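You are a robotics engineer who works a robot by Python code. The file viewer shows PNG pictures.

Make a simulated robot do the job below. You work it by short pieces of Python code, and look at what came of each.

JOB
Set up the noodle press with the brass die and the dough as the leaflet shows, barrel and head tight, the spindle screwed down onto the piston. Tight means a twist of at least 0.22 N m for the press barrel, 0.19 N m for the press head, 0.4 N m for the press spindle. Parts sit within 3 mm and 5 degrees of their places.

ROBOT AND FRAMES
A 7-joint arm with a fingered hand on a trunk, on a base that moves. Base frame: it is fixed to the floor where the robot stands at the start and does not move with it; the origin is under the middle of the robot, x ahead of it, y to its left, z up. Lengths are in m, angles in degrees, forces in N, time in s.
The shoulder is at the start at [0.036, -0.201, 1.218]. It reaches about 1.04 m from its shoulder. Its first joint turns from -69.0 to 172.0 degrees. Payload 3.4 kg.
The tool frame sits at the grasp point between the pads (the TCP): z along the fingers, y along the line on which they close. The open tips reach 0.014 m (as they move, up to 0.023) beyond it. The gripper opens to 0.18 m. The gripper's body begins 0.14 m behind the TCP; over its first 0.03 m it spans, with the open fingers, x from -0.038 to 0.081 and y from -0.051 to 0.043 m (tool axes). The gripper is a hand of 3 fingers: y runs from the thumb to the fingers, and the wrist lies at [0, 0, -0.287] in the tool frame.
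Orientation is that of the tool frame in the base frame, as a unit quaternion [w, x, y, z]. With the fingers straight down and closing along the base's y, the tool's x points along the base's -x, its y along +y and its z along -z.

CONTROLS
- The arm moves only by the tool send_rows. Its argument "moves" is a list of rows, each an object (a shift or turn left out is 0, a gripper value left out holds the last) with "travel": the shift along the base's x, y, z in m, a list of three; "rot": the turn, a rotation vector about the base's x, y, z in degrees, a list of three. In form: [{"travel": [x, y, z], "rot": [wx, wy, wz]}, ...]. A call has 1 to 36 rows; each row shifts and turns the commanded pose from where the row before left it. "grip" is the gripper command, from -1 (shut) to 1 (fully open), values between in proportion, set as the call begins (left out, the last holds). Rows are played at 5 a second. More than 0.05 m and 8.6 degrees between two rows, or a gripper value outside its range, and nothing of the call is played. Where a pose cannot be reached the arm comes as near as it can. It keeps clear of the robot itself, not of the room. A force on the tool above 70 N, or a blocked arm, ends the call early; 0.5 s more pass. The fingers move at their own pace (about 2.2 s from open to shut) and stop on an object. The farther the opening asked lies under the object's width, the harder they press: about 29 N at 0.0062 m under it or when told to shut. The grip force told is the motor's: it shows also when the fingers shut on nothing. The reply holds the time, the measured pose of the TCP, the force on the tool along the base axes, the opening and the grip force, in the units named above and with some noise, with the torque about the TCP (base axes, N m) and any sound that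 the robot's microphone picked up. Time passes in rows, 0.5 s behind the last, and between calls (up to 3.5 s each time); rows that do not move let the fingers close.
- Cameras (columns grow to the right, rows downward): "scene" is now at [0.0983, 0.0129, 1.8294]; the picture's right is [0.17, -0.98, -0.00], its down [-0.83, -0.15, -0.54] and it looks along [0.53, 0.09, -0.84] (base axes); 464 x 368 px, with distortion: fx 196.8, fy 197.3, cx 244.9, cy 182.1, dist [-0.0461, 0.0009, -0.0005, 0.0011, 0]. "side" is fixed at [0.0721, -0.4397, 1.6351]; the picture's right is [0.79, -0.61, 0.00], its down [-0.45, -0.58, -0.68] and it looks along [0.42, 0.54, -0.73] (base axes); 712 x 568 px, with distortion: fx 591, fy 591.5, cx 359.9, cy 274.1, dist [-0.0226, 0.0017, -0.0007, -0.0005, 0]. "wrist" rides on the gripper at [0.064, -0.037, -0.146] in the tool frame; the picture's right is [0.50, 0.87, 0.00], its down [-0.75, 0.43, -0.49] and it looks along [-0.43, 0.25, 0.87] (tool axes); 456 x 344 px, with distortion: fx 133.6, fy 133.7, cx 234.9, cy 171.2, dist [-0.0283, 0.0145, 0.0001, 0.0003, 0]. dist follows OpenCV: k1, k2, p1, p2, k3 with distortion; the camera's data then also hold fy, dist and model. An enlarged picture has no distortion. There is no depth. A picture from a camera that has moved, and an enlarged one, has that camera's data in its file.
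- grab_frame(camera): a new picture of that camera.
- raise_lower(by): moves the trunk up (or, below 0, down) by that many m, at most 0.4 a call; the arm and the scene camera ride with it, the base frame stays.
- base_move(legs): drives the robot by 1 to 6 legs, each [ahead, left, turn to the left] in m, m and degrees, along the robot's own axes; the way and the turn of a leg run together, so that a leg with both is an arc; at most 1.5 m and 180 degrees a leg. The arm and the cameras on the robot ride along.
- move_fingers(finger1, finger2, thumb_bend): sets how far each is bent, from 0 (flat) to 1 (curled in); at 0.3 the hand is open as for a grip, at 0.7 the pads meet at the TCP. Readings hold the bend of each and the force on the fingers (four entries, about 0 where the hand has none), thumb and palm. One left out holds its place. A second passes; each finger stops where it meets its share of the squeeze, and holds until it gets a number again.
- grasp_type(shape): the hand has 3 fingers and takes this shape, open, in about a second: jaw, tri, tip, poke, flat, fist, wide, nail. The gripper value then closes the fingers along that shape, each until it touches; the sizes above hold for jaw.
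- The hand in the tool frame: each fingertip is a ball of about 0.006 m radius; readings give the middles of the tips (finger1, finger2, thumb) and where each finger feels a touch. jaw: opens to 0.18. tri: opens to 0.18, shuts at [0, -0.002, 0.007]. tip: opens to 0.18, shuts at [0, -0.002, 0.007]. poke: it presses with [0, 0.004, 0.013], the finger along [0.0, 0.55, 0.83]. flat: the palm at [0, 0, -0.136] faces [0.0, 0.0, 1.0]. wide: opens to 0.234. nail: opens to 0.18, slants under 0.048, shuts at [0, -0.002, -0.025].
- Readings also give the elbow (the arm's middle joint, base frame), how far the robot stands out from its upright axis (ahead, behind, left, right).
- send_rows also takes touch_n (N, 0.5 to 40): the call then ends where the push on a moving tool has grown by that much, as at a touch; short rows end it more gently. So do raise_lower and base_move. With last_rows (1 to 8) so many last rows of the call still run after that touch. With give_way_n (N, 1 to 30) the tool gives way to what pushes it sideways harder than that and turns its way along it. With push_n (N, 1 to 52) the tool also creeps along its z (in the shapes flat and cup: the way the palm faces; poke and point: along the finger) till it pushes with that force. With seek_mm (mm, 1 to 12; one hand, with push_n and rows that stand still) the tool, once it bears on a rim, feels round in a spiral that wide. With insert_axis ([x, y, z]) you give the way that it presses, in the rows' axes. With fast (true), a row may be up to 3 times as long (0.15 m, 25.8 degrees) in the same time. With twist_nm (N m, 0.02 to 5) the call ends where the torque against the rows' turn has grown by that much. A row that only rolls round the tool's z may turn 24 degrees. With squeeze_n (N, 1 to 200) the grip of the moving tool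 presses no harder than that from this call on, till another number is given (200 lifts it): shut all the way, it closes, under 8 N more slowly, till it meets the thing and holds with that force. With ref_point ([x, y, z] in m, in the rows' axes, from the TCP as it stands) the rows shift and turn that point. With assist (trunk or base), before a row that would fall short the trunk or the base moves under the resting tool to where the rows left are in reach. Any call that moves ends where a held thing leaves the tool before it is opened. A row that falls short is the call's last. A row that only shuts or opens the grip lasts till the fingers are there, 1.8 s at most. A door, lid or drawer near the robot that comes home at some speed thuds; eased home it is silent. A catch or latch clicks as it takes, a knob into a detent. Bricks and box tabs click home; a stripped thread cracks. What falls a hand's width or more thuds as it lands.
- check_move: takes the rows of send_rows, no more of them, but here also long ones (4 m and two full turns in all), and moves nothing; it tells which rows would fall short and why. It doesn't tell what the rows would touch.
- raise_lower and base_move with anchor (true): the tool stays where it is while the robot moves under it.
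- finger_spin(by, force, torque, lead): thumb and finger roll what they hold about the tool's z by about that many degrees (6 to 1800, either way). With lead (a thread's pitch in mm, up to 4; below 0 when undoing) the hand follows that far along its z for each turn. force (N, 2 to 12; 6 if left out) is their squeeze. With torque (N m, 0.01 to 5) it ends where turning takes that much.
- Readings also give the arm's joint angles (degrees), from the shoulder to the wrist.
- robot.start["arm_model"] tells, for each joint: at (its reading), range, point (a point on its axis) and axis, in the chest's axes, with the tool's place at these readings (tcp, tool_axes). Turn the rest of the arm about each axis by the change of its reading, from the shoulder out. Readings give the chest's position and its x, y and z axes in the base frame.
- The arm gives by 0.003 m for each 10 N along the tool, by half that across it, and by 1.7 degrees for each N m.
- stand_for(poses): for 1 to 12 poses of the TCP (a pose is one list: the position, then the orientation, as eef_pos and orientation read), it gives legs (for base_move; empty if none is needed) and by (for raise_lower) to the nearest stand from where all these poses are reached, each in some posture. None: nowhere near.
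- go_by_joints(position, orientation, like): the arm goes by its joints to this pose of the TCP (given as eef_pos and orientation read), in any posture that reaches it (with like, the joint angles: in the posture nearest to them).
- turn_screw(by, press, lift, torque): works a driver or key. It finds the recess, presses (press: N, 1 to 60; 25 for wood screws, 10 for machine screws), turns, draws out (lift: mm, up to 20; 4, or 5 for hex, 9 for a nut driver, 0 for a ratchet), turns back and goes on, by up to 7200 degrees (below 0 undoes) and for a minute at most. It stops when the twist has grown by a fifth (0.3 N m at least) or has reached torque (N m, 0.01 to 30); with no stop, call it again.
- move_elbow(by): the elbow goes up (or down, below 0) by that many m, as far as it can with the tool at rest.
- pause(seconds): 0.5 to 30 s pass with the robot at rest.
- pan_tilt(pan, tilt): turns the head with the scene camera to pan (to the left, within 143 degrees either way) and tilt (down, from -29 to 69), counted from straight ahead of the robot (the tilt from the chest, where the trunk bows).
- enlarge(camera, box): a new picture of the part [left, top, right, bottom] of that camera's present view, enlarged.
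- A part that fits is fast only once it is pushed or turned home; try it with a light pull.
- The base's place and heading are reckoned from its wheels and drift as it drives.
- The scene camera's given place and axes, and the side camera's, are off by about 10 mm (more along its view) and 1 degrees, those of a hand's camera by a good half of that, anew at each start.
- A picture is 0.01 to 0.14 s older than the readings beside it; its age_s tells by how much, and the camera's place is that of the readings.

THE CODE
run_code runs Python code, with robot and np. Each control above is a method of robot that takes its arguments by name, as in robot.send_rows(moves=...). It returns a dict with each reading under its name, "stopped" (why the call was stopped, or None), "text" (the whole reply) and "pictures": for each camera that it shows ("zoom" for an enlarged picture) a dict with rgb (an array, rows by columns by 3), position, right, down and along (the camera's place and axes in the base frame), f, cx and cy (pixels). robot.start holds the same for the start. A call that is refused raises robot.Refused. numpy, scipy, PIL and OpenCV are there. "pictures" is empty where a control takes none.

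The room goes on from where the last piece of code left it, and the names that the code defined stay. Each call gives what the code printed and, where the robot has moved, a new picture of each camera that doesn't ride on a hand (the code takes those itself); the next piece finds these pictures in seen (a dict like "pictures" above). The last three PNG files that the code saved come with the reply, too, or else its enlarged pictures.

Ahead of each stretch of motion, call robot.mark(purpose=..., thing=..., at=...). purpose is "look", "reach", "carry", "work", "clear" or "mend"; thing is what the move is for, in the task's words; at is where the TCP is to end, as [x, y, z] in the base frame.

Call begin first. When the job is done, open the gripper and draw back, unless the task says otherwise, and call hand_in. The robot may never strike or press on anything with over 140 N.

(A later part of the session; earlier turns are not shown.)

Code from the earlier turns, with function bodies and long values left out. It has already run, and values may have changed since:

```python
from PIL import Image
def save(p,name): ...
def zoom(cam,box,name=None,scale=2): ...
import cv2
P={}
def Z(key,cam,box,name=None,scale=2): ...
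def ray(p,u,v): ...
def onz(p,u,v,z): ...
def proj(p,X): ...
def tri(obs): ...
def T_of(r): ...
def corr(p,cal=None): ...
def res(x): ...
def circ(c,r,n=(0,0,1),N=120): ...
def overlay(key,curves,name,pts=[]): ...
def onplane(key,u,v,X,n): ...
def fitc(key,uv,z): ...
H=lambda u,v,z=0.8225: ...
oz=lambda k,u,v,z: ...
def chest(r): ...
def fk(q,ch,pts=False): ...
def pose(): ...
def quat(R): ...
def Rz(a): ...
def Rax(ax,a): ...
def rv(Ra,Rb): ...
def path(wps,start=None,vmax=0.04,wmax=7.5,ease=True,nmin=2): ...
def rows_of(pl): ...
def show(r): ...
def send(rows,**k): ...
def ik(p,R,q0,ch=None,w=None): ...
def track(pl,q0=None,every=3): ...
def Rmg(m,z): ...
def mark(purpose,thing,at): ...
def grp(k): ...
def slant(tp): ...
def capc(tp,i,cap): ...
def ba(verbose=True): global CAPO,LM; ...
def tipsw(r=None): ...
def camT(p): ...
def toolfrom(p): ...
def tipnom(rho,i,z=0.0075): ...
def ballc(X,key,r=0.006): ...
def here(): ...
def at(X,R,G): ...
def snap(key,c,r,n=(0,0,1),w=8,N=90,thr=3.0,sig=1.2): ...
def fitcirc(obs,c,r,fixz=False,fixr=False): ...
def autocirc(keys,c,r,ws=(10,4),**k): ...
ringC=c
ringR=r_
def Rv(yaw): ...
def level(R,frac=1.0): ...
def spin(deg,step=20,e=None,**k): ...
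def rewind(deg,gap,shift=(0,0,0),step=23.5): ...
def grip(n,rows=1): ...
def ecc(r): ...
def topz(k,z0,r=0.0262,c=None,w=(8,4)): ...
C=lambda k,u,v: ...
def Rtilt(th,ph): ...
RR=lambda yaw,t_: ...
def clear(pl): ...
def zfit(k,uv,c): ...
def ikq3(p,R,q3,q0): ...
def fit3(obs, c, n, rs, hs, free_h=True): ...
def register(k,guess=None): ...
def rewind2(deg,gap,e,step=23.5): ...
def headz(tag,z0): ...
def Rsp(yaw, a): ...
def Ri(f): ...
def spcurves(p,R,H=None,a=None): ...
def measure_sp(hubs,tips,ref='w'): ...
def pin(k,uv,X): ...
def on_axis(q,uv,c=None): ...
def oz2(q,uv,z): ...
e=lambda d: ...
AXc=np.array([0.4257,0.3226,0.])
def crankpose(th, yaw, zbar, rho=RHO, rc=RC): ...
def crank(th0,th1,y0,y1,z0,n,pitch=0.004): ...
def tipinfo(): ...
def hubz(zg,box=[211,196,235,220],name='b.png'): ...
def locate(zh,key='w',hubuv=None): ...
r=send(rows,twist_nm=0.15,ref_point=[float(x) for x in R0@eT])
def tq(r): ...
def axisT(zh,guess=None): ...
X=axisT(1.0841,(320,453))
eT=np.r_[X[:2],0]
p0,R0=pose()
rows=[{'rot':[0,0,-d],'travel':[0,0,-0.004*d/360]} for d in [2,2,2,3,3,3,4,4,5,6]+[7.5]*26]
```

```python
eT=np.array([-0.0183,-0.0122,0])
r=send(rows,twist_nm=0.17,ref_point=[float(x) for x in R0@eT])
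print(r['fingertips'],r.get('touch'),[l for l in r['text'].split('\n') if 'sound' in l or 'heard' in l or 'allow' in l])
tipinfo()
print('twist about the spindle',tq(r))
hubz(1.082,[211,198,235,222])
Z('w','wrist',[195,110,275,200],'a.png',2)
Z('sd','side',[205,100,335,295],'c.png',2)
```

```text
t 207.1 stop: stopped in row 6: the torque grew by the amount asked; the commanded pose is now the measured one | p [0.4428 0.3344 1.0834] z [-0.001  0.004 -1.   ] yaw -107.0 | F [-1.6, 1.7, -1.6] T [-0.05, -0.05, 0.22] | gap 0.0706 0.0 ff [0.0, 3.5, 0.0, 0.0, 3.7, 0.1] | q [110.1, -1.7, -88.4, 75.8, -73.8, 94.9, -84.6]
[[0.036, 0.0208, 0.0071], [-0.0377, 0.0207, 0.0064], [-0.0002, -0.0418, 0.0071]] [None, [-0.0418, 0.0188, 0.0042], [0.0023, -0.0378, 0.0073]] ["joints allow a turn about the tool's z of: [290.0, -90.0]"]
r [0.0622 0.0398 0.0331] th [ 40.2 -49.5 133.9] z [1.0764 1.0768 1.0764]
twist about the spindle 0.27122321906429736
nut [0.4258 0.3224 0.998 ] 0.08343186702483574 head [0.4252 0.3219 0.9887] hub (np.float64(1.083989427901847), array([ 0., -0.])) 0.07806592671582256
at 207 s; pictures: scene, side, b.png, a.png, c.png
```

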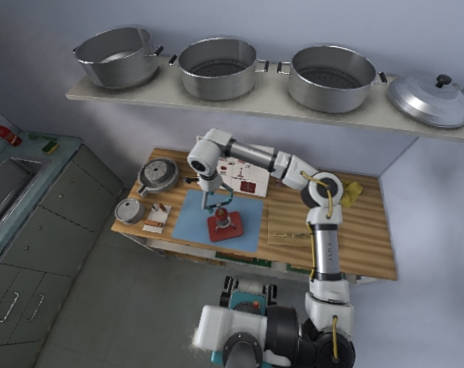

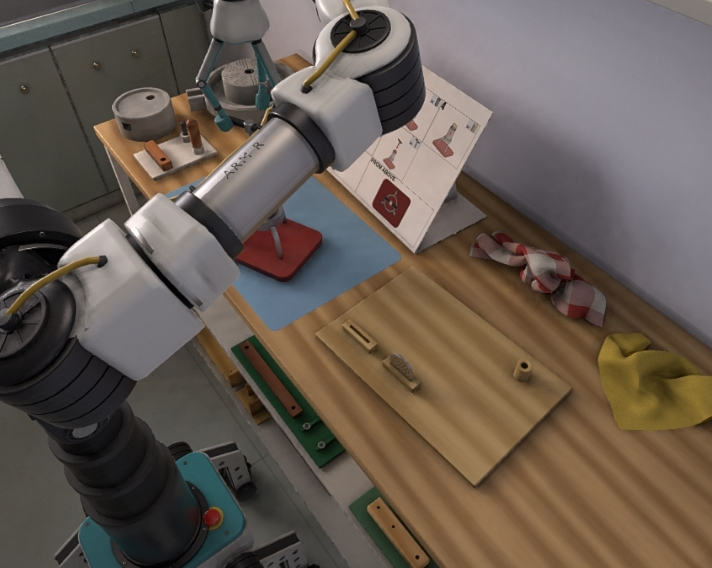

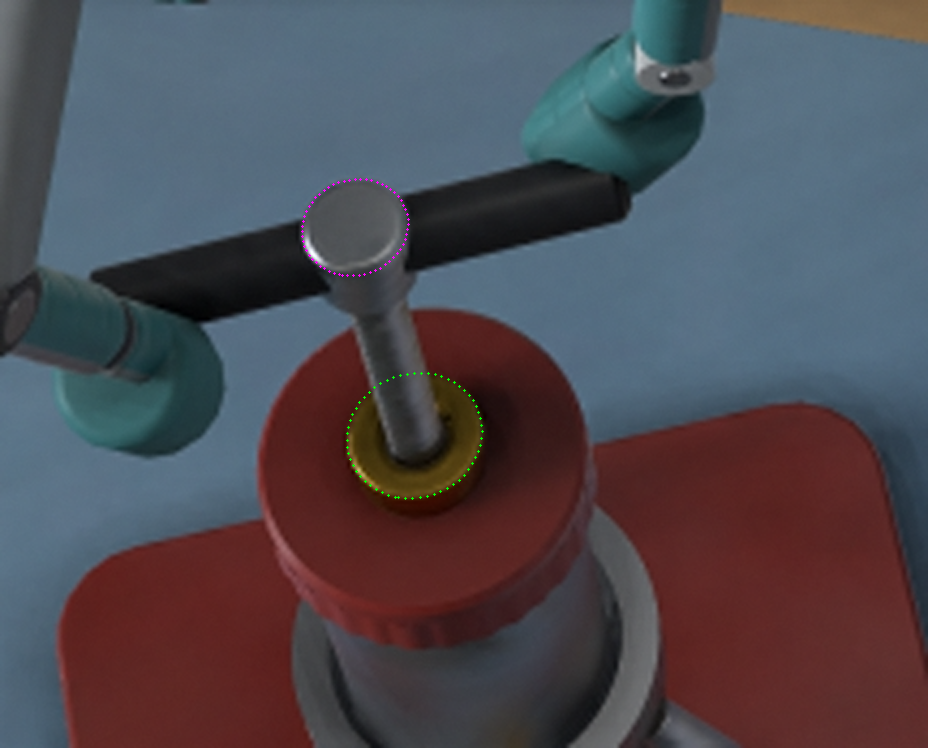

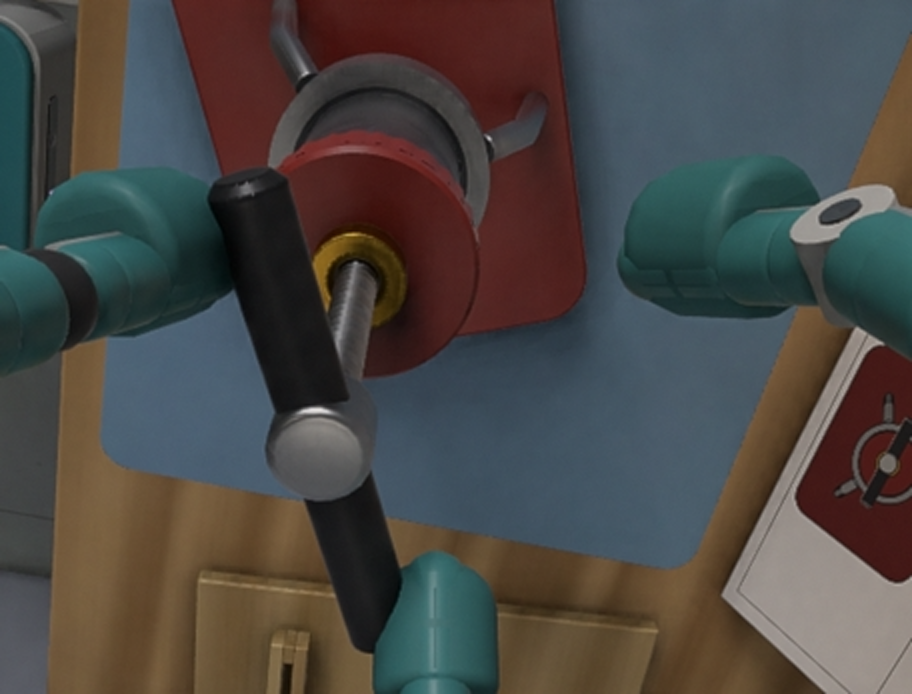

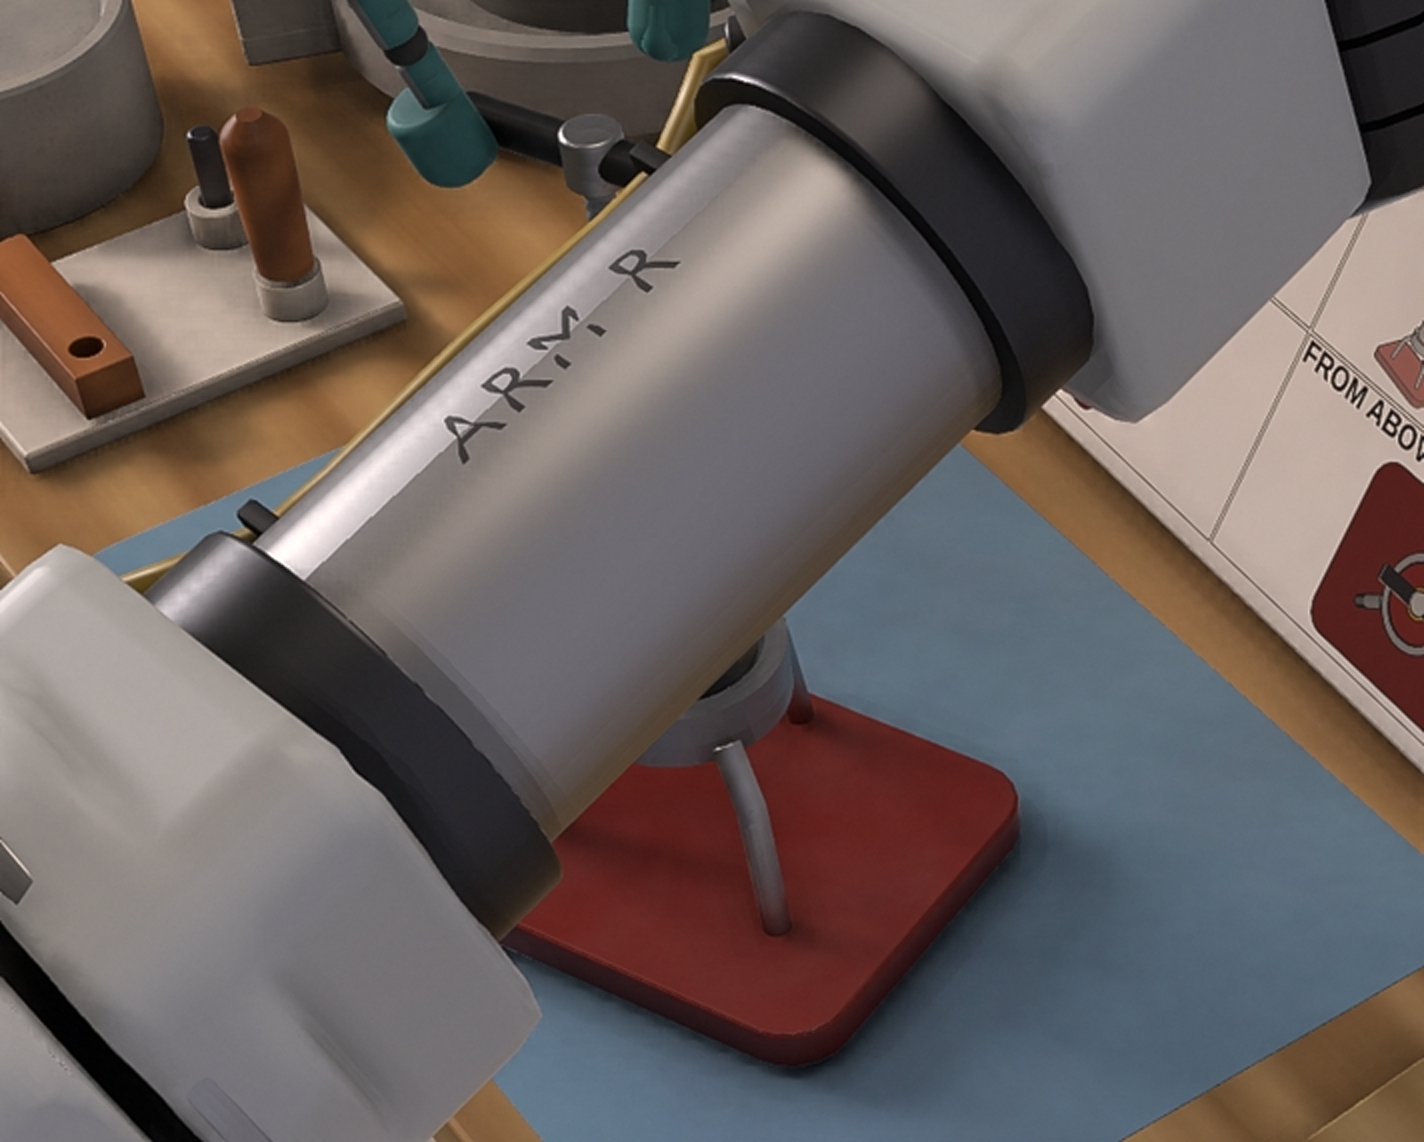

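```python
sd_before=P['sd']['rgb'].copy()
p0,R0=pose()
rows=[{'rot':[0,0,-1.5],'travel':[0,0,-0.00002]}]*22
r=send(rows,twist_nm=0.27,ref_point=[float(x) for x in R0@eT])
print(r['fingertips'],r.get('touch'),[l for l in r['text'].split('\n') if 'sound' in l or 'heard' in l or 'allow' in l])
tipinfo()
print('twist about the spindle',tq(r))
hubz(1.083,[211,198,235,222])
Z('w','wrist',[195,110,275,200],'a.png',2)
Z('sd','side',[205,100,335,295],'c.png',2)
g=lambda im: cv2.cvtColor(im,cv2.COLOR_RGB2GRAY).astype(np.float32)
for bx in [(930,740,1058,868),(720,960,848,1088)]:
    print(cv2.phaseCorrelate(g(sd_before)[bx[1]:bx[3],bx[0]:bx[2]],g(P['sd']['rgb'])[bx[1]:bx[3],bx[0]:bx[2]],cv2.createHanningWindow((128,128),cv2.CV_32F)))
```

```text
t 212.5 stop: stopped in row 16: the torque grew by the amount asked; the commanded pose is now the measured one | p [0.4465 0.3286 1.0844] z [ 0.004  0.002 -1.   ] yaw -127.8 | F [0.0, 1.5, 0.2] T [-0.08, -0.01, 0.43] | gap 0.0709 0.1 ff [0.0, 7.0, 0.1, 0.0, 6.3, 0.0] | q [111.0, -0.7, -89.7, 76.4, -72.8, 94.2, -64.5]
[[0.036, 0.0208, 0.0071], [-0.0364, 0.0215, 0.0086], [-0.0002, -0.0418, 0.0071]] [None, [-0.0409, 0.0184, 0.0038], [0.0032, -0.0396, 0.007]] ["joints allow a turn about the tool's z of: [270.0, -110.0]"]
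r [0.0632 0.0391 0.0338] th [ 20.1 -66.6 111.4] z [1.0775 1.0757 1.0772]
twist about the spindle 0.4612825017399861
nut [0.4259 0.3224 0.998 ] 0.04872573570366065 head [0.4253 0.3219 0.9887] hub (np.float64(1.0837184260824273), array([ 0., -0.])) 0.07371823681348762
((-0.0027030531859395523, -0.037667527256218136), 1.0329747311770916)
((-0.18876673181691217, 0.05098813363019872), 0.8525098524987698)
at 212 s; pictures: scene, side, b.png, a.png, c.png
```

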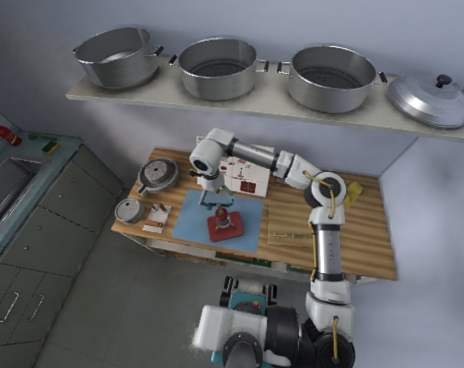

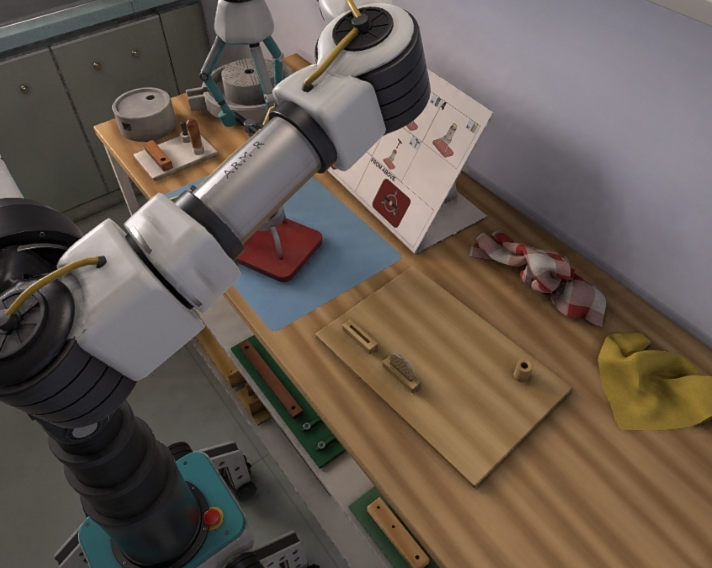

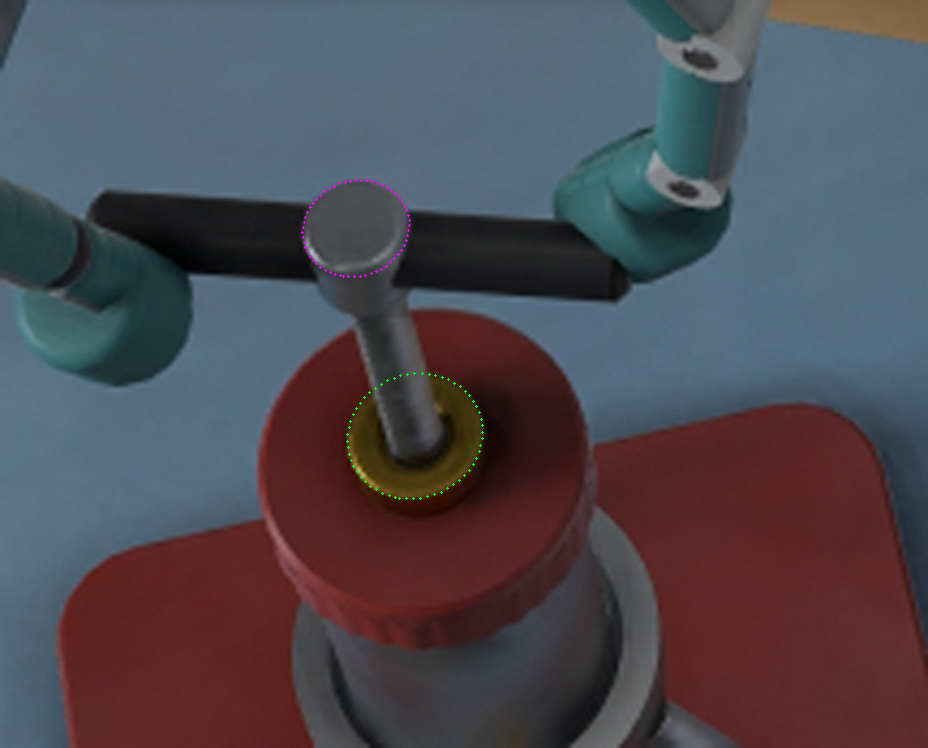

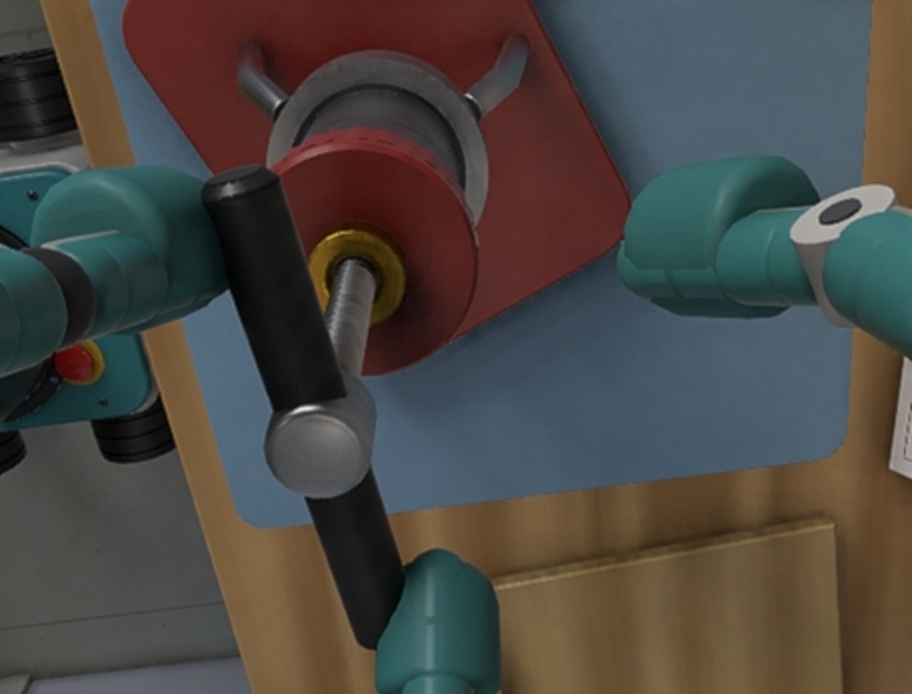

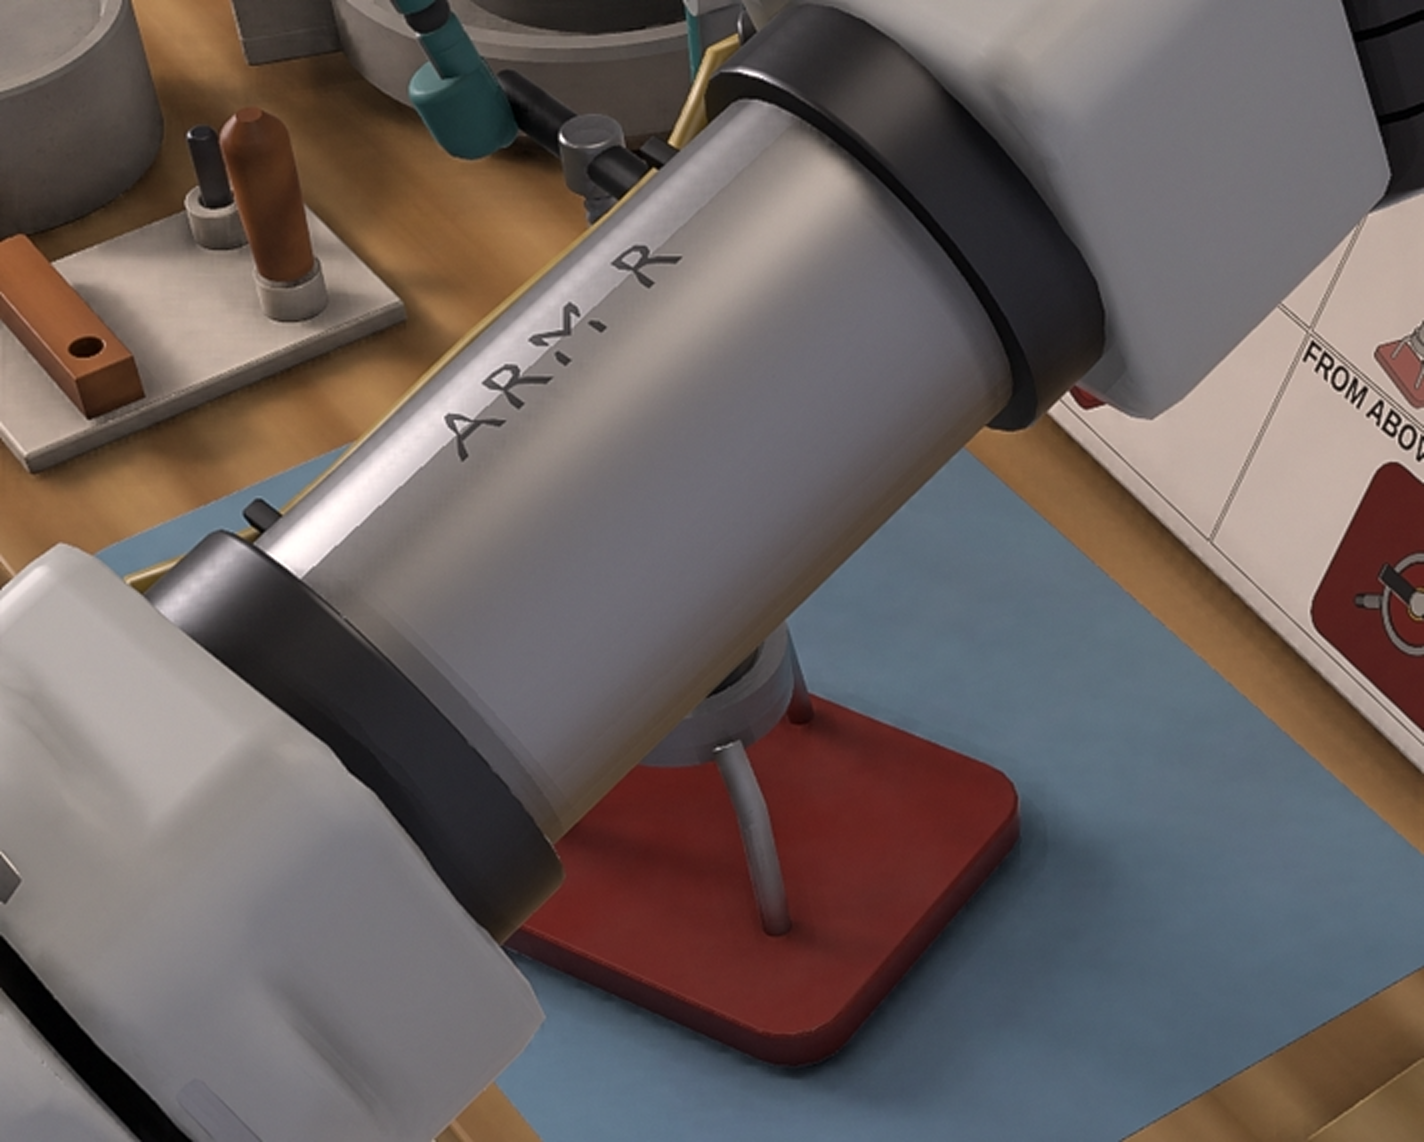

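```python
p0,R0=pose()
rows=[{'rot':[0,0,-1.5],'travel':[0,0,-0.00002]}]*6
r=send(rows,twist_nm=0.19,ref_point=[float(x) for x in R0@eT])
print(r['fingertips'],r.get('touch'),[l for l in r['text'].split('\n') if 'sound' in l or 'heard' in l or 'allow' in l])
tipinfo()
print('twist about the spindle',tq(r))
hubz(1.083,[211,198,235,222])
Z('sd','side',[205,100,335,295],None,2)
for bx in [(930,740,1058,868),(720,960,848,1088)]:
    print(cv2.phaseCorrelate(g(sd_before)[bx[1]:bx[3],bx[0]:bx[2]],g(P['sd']['rgb'])[bx[1]:bx[3],bx[0]:bx[2]],cv2.createHanningWindow((128,128),cv2.CV_32F)))
Z('w','wrist',[195,110,275,200],'a.png',2)
```

```text
t 213.7 stop: stopped in row 4: the torque grew by the amount asked; the commanded pose is now the measured one | p [0.4466 0.3282 1.0837] z [-0.002 -0.005 -1.   ] yaw -129.2 | F [0.1, 2.1, -1.3] T [-0.05, -0.07, 0.51] | gap 0.0708 0.0 ff [0.0, 8.5, 0.0, 0.0, 8.2, 0.0] | q [111.0, -0.8, -89.8, 76.2, -72.6, 94.3, -63.0]
[[0.036, 0.0208, 0.0071], [-0.0361, 0.0206, 0.0073], [-0.0002, -0.0418, 0.0071]] [None, [-0.0408, 0.0194, 0.0038], [0.004, -0.0393, 0.0061]] ["joints allow a turn about the tool's z of: [270.0, -110.0]"]
r [0.0631 0.0381 0.0339] th [ 18.8 -68.4 110.1] z [1.0764 1.0766 1.0765]
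twist about the spindle 0.5534894055177907
nut [0.4258 0.3224 0.998 ] 0.04705771175618923 head [0.4253 0.3219 0.9887] hub (np.float64(1.083713853176758), array([ 0.    , -0.0001])) 0.0770735326540116
((0.04346981746027723, 0.059426355147728316), 1.026498986990191)
((-0.02909538040259463, 0.05997998039353547), 0.8621104345656931)
at 214 s; pictures: scene, side, b.png, a.png
```

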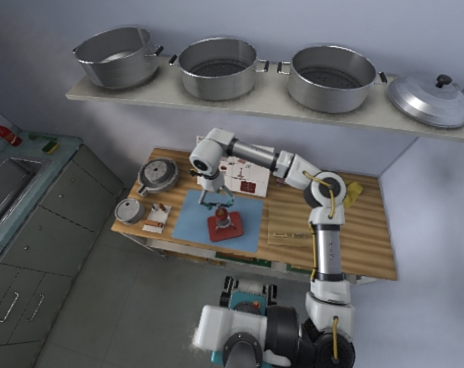

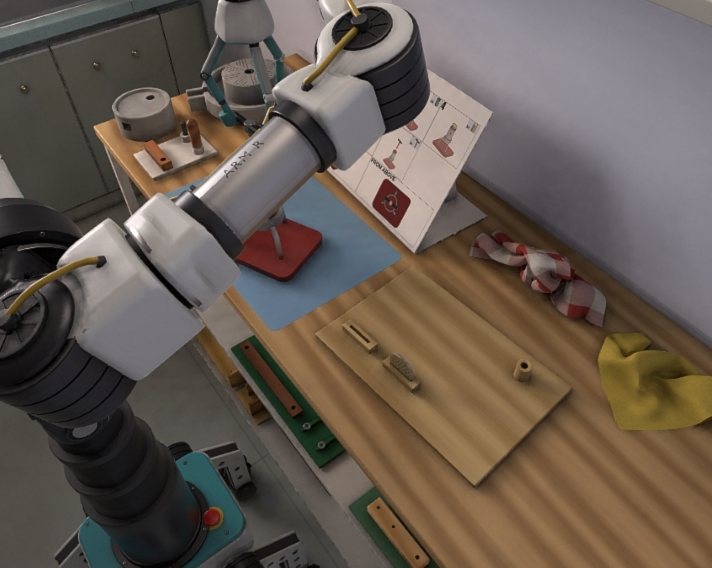

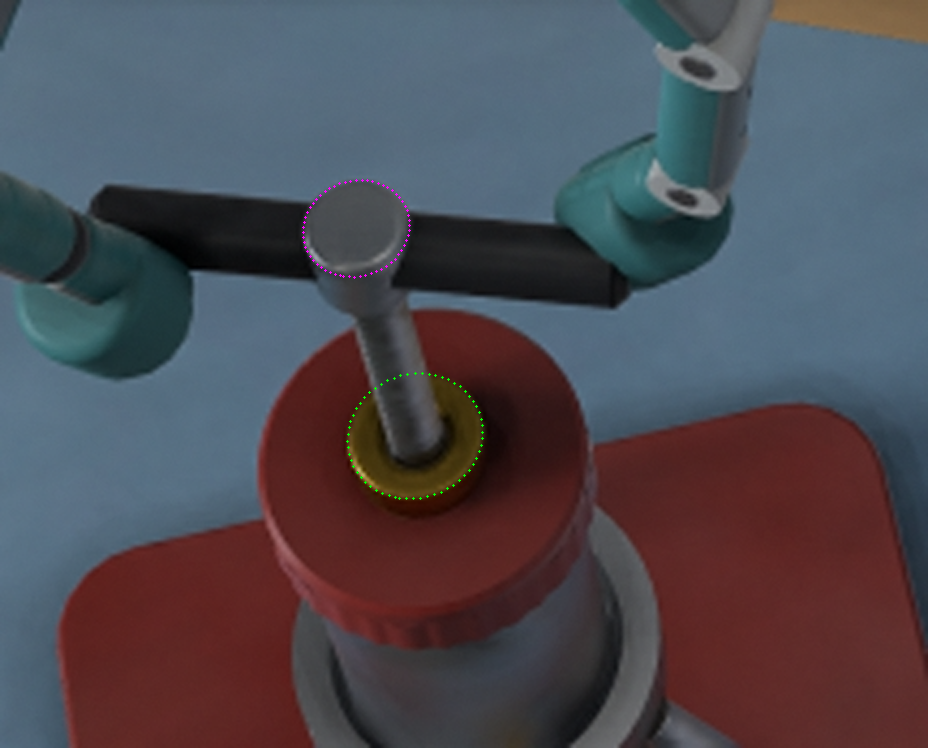

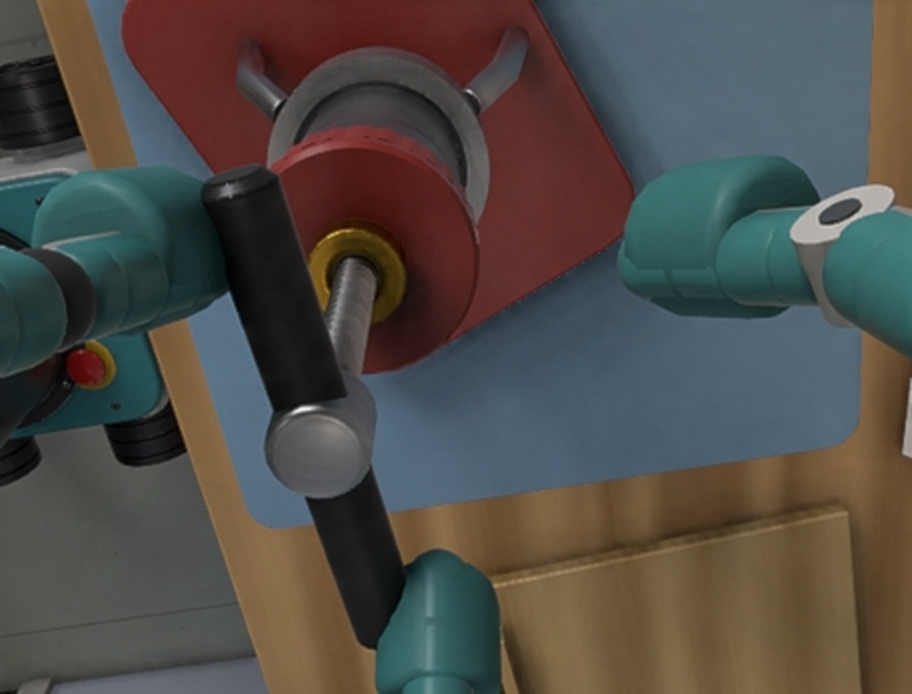

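```python
p0,R0=pose()
end=np.array([0.40,0.10,1.16])
mark('clear','press spindle',end)
rows=[{'rot':[0,0,4]},{'rot':[0,0,4]},{'rot':[0,0,2],'travel':[0,0,0.006]},{'travel':[0,0,0.014]},{'travel':[0,0,0.016]}]
r=send(rows,ref_point=[float(x) for x in R0@eT])
p1,R1=pose()
pl=[(p1,R1)]+path([(p1+[-0.004,-0.015,0.03],R1),(np.array([0.425,0.24,1.165]),R1),(end,R1)],vmax=0.035)
ck=robot.check_move(moves=rows_of(pl));print(ck['text'],clear(pl))
if p1[2]>1.11 and 'every row' in ck['text']:
    r=send(rows_of(pl),grip=1)
print(r['elbow'],[l for l in r['text'].split('\n') if 'sound' in l or 'heard' in l])
hubz(1.083,[211,198,235,222])
Z('sd','side',[205,100,335,295],'c.png',2)
for bx in [(930,740,1058,868),(720,960,848,1088)]:
    print(cv2.phaseCorrelate(g(sd_before)[bx[1]:bx[3],bx[0]:bx[2]],g(P['sd']['rgb'])[bx[1]:bx[3],bx[0]:bx[2]],cv2.createHanningWindow((128,128),cv2.CV_32F)))
w=robot.grab_frame(camera='wrist')['pictures']['wrist']
Image.fromarray(cv2.resize(w['rgb'],None,fx=2,fy=2,interpolation=cv2.INTER_CUBIC)).save('a.png')
```

```text
t 215.2 stop: None | p [0.4444 0.3287 1.1205] z [ 0.    -0.004 -1.   ] yaw -120.3 | F [0.5, 0.4, -0.6] T [-0.02, -0.01, -0.02] | gap 0.0705 0.2 ff [0.1, 0.0, 0.0, 0.0, 0.0, 0.0] | q [113.1, -1.8, -87.2, 73.3, -71.4, 97.9, -72.8]
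every row is in reach
fingertips at the last pose, as now bent (base frame): [[0.437, 0.122, 1.152], [0.4, 0.059, 1.153], [0.365, 0.122, 1.151]] 0.2875725207306038
t 220.0 stop: None | p [0.4011 0.1006 1.1607] z [ 0.    -0.004 -1.   ] yaw -120.3 | F [-0.6, -0.7, -1.0] T [0.01, 0.04, -0.01] | gap 0.1799 0.0 ff [0.0, 0.0, 0.1, 0.0, 0.0, 0.0] | q [118.3, 31.7, -85.6, 103.8, -64.7, 101.8, -74.2]
[0.3477, -0.2354, 1.367] []
nut [0.4259 0.3226 0.998 ] 0.05440952469996409 head [0.4254 0.322  0.9887] hub (np.float64(1.08365936384055), array([ 0.0001, -0.0001])) 0.08373550908094725
((-3.2318979060012794, -1.4694964079833426), 0.06318742875009775)
((1.9149949383384808, -5.602569499051796), 0.007758052204735577)
at 220 s; pictures: scene, side, b.png, c.png, a.png
```

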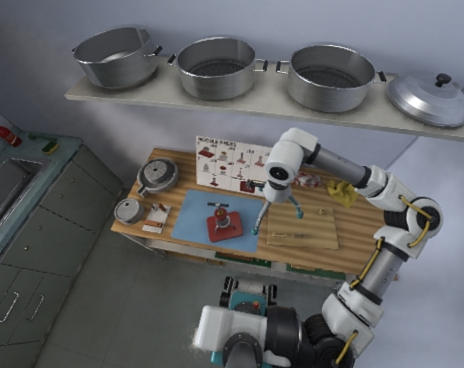

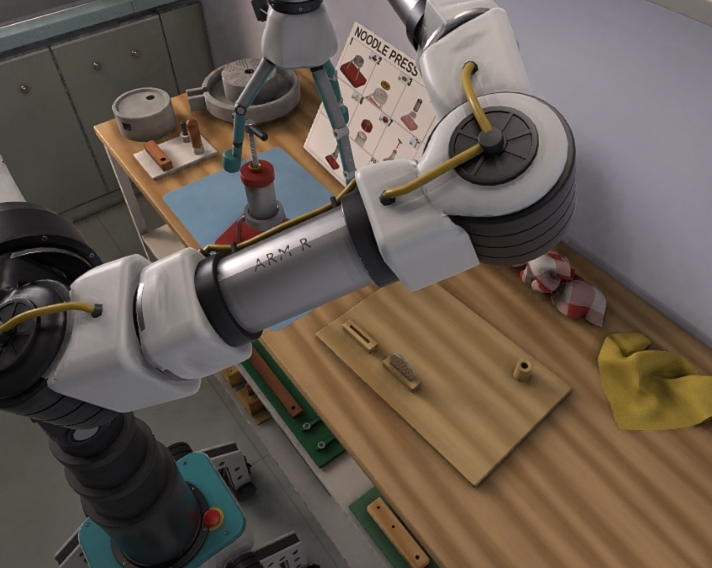

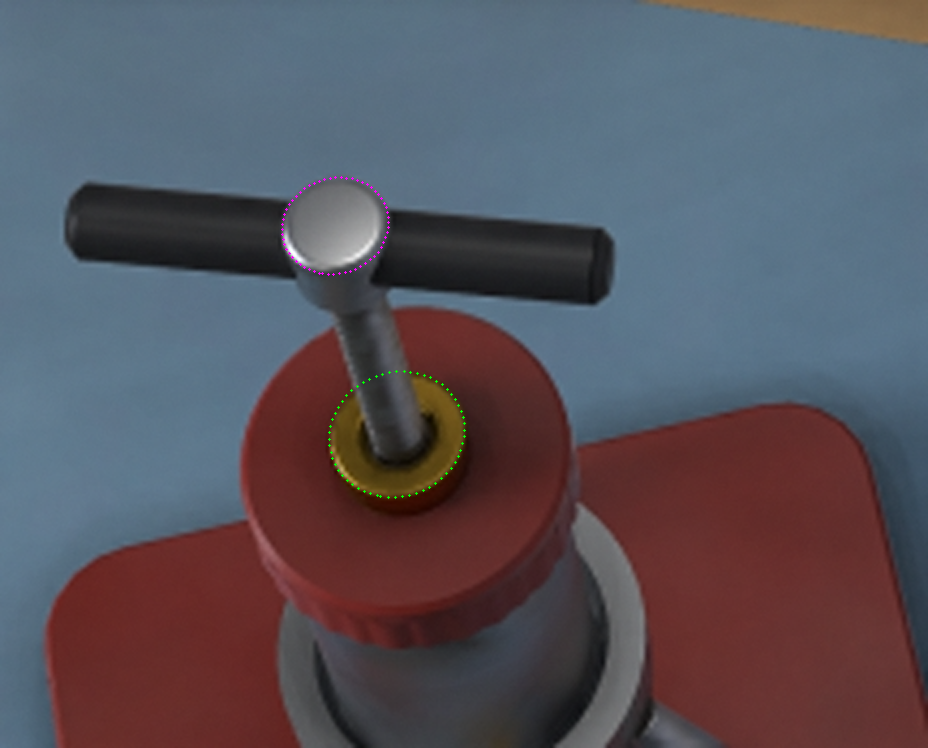

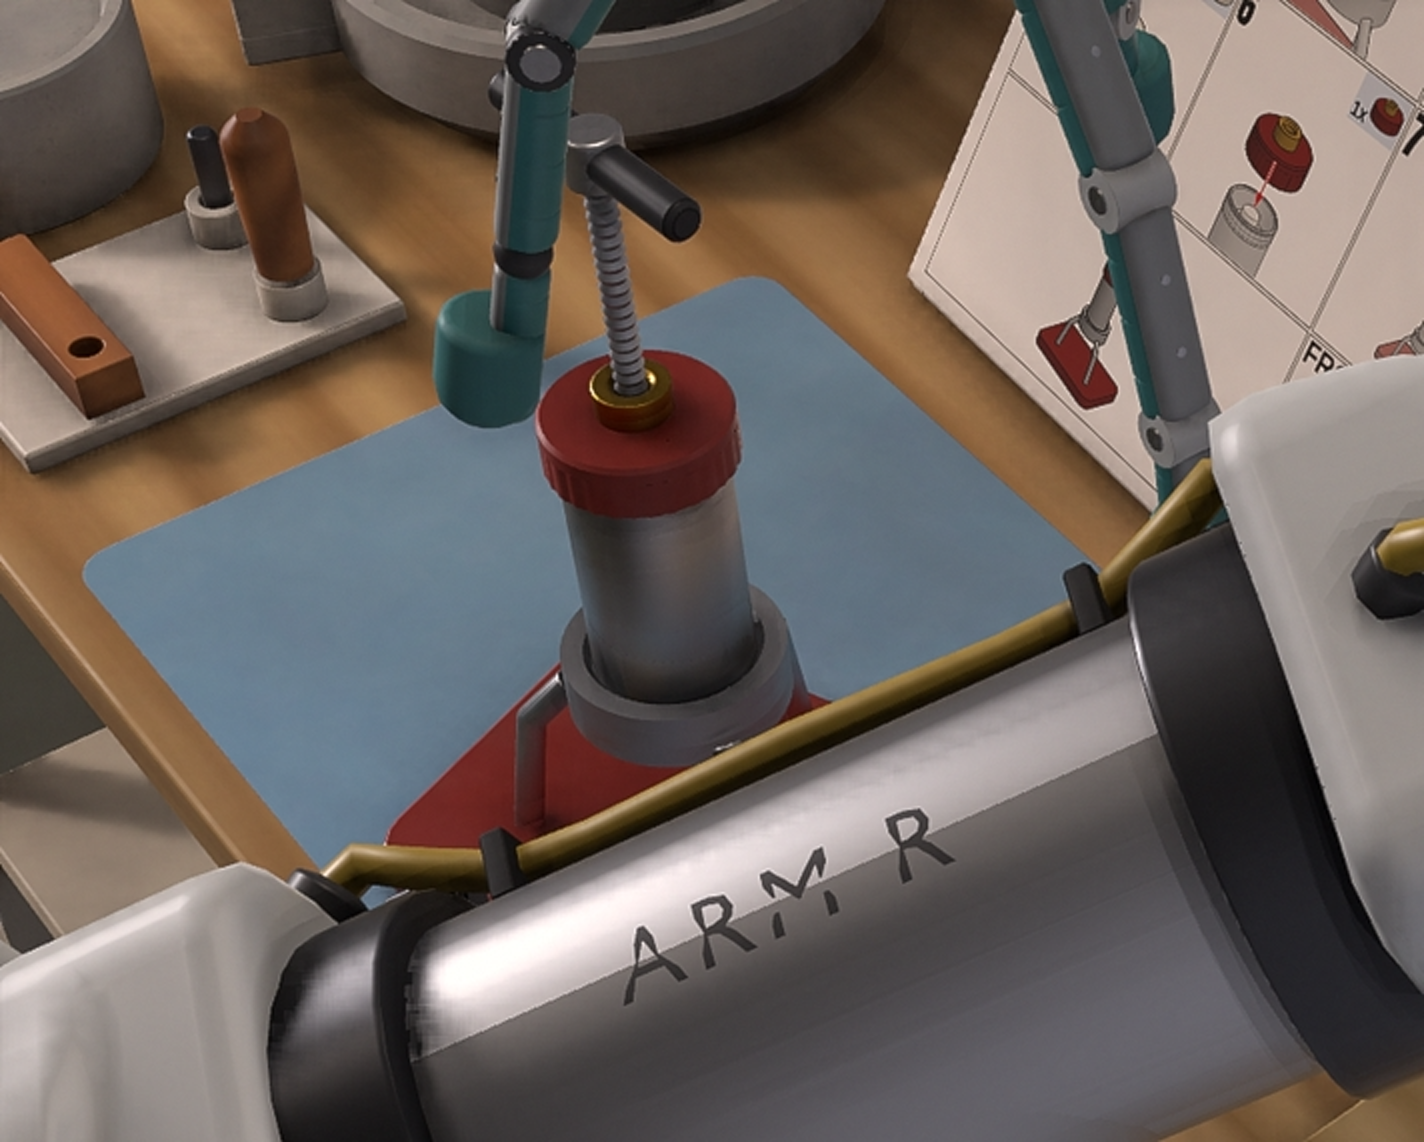

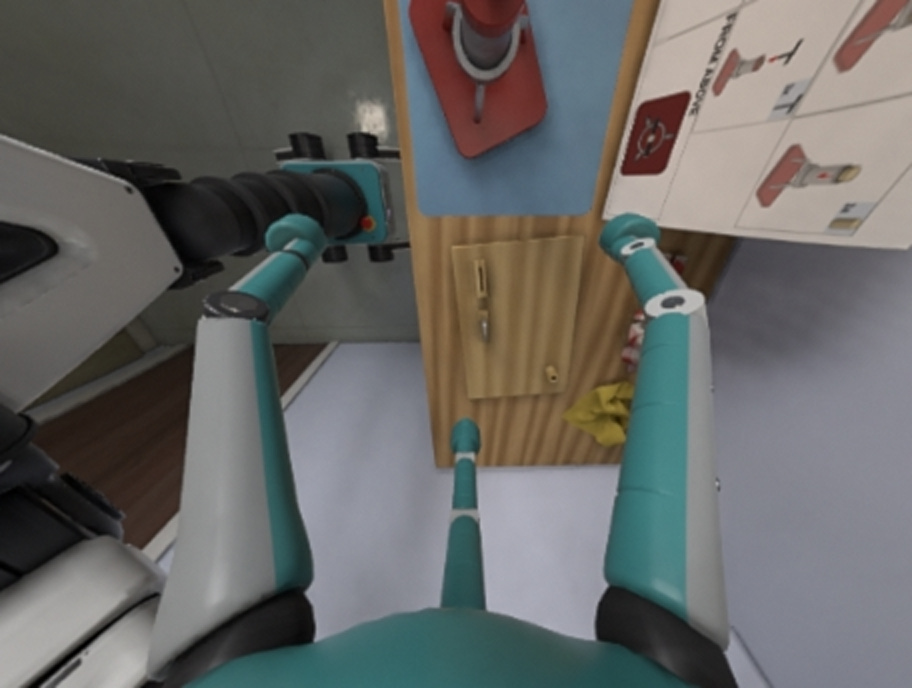

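```python
a=robot.start['pictures']['side']['rgb'];b=robot.grab_frame(camera='side')['pictures']['side']['rgb']
Image.fromarray(np.hstack([a,b])).save('a.png')
a=robot.start['pictures']['scene']['rgb'];b=robot.grab_frame(camera='scene')['pictures']['scene']['rgb']
Image.fromarray(cv2.resize(np.hstack([a,b]),None,fx=1.7,fy=1.7,interpolation=cv2.INTER_CUBIC)).save('b.png')
Z('fin','scene',[180,132,290,250],'c.png',2)
Z('sd','side',[205,100,335,295],None,2);print(autocirc(['sd'],ringC,ringR,fixz=True,fixr=True,ws=(8,4)))
```

```text
(array([0.4253, 0.3209, 0.8964]), np.float64(0.035979542223987415), 0.09270836971218138)
at 220 s; pictures: a.png, b.png, c.png
```

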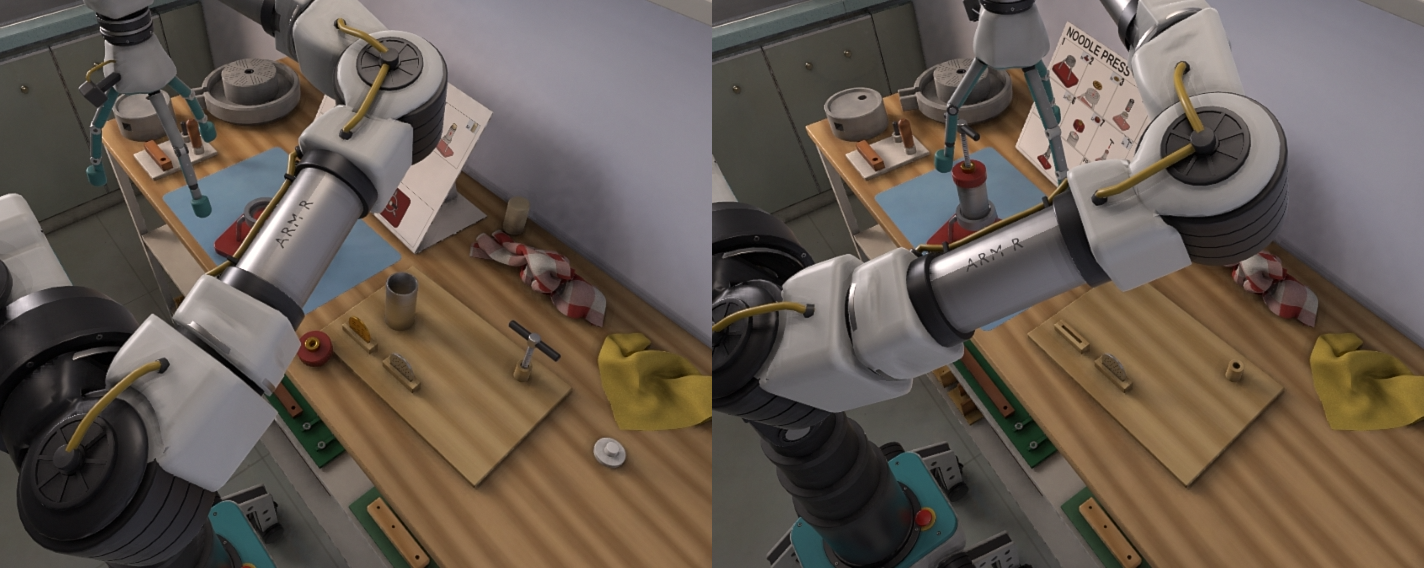

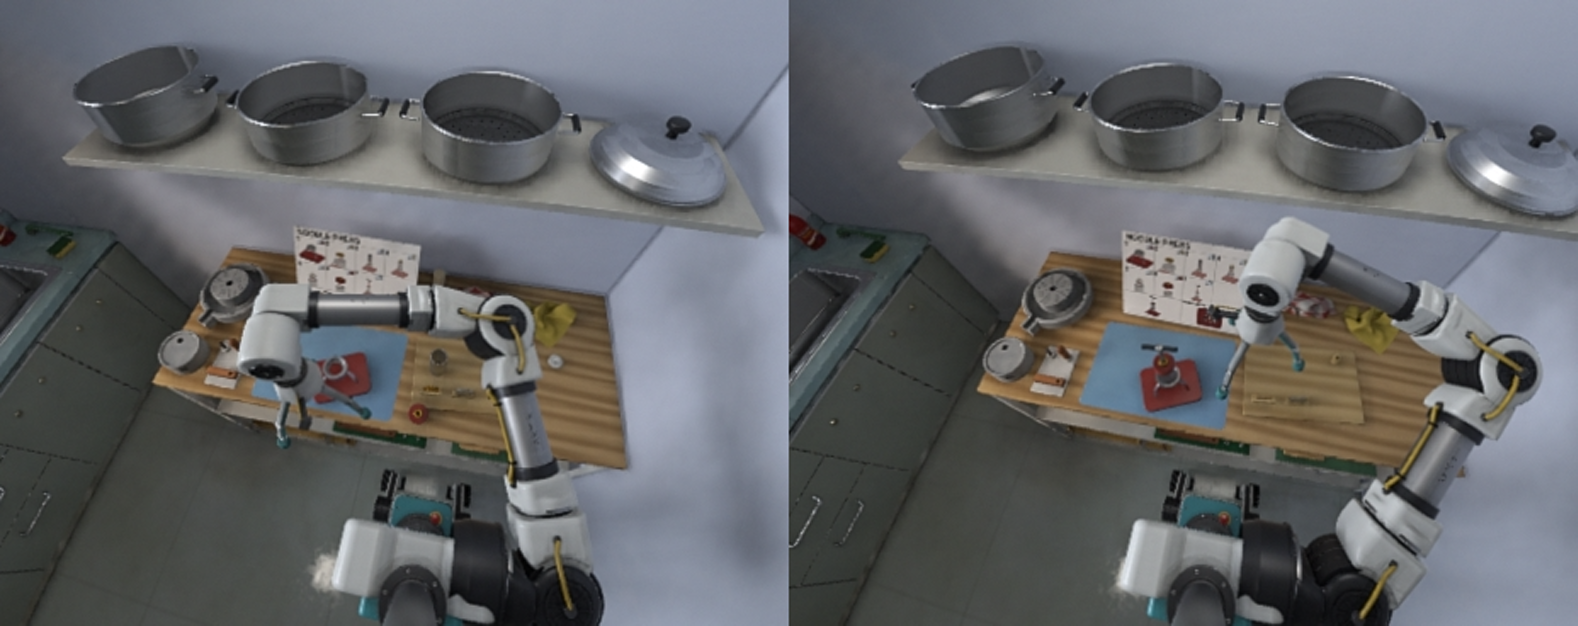

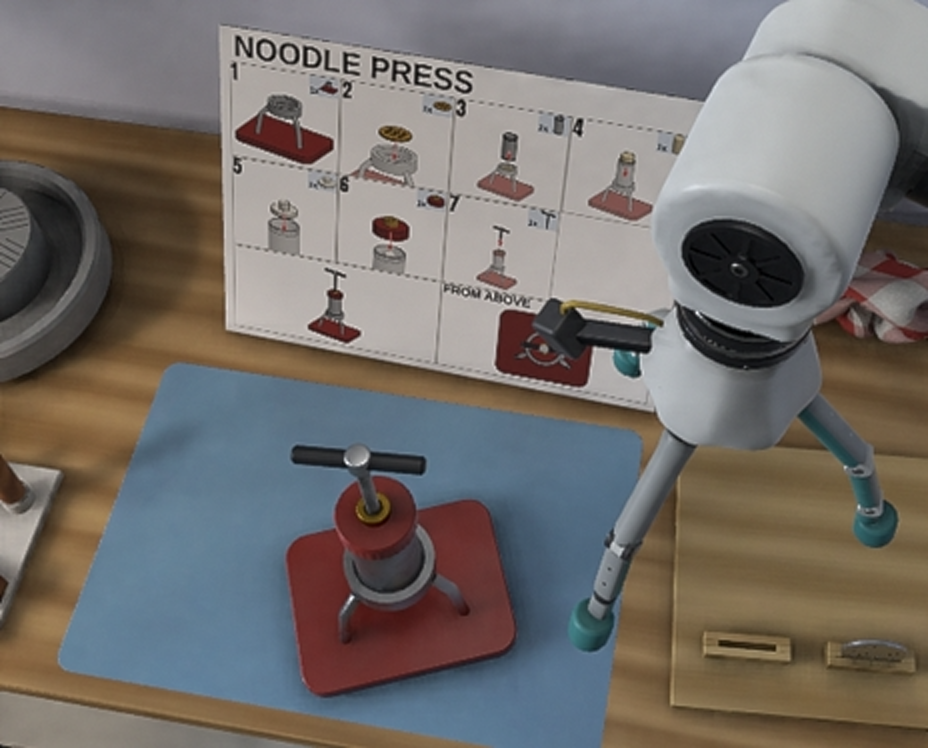

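Request:
hand_in()

```text
Handed in.
```

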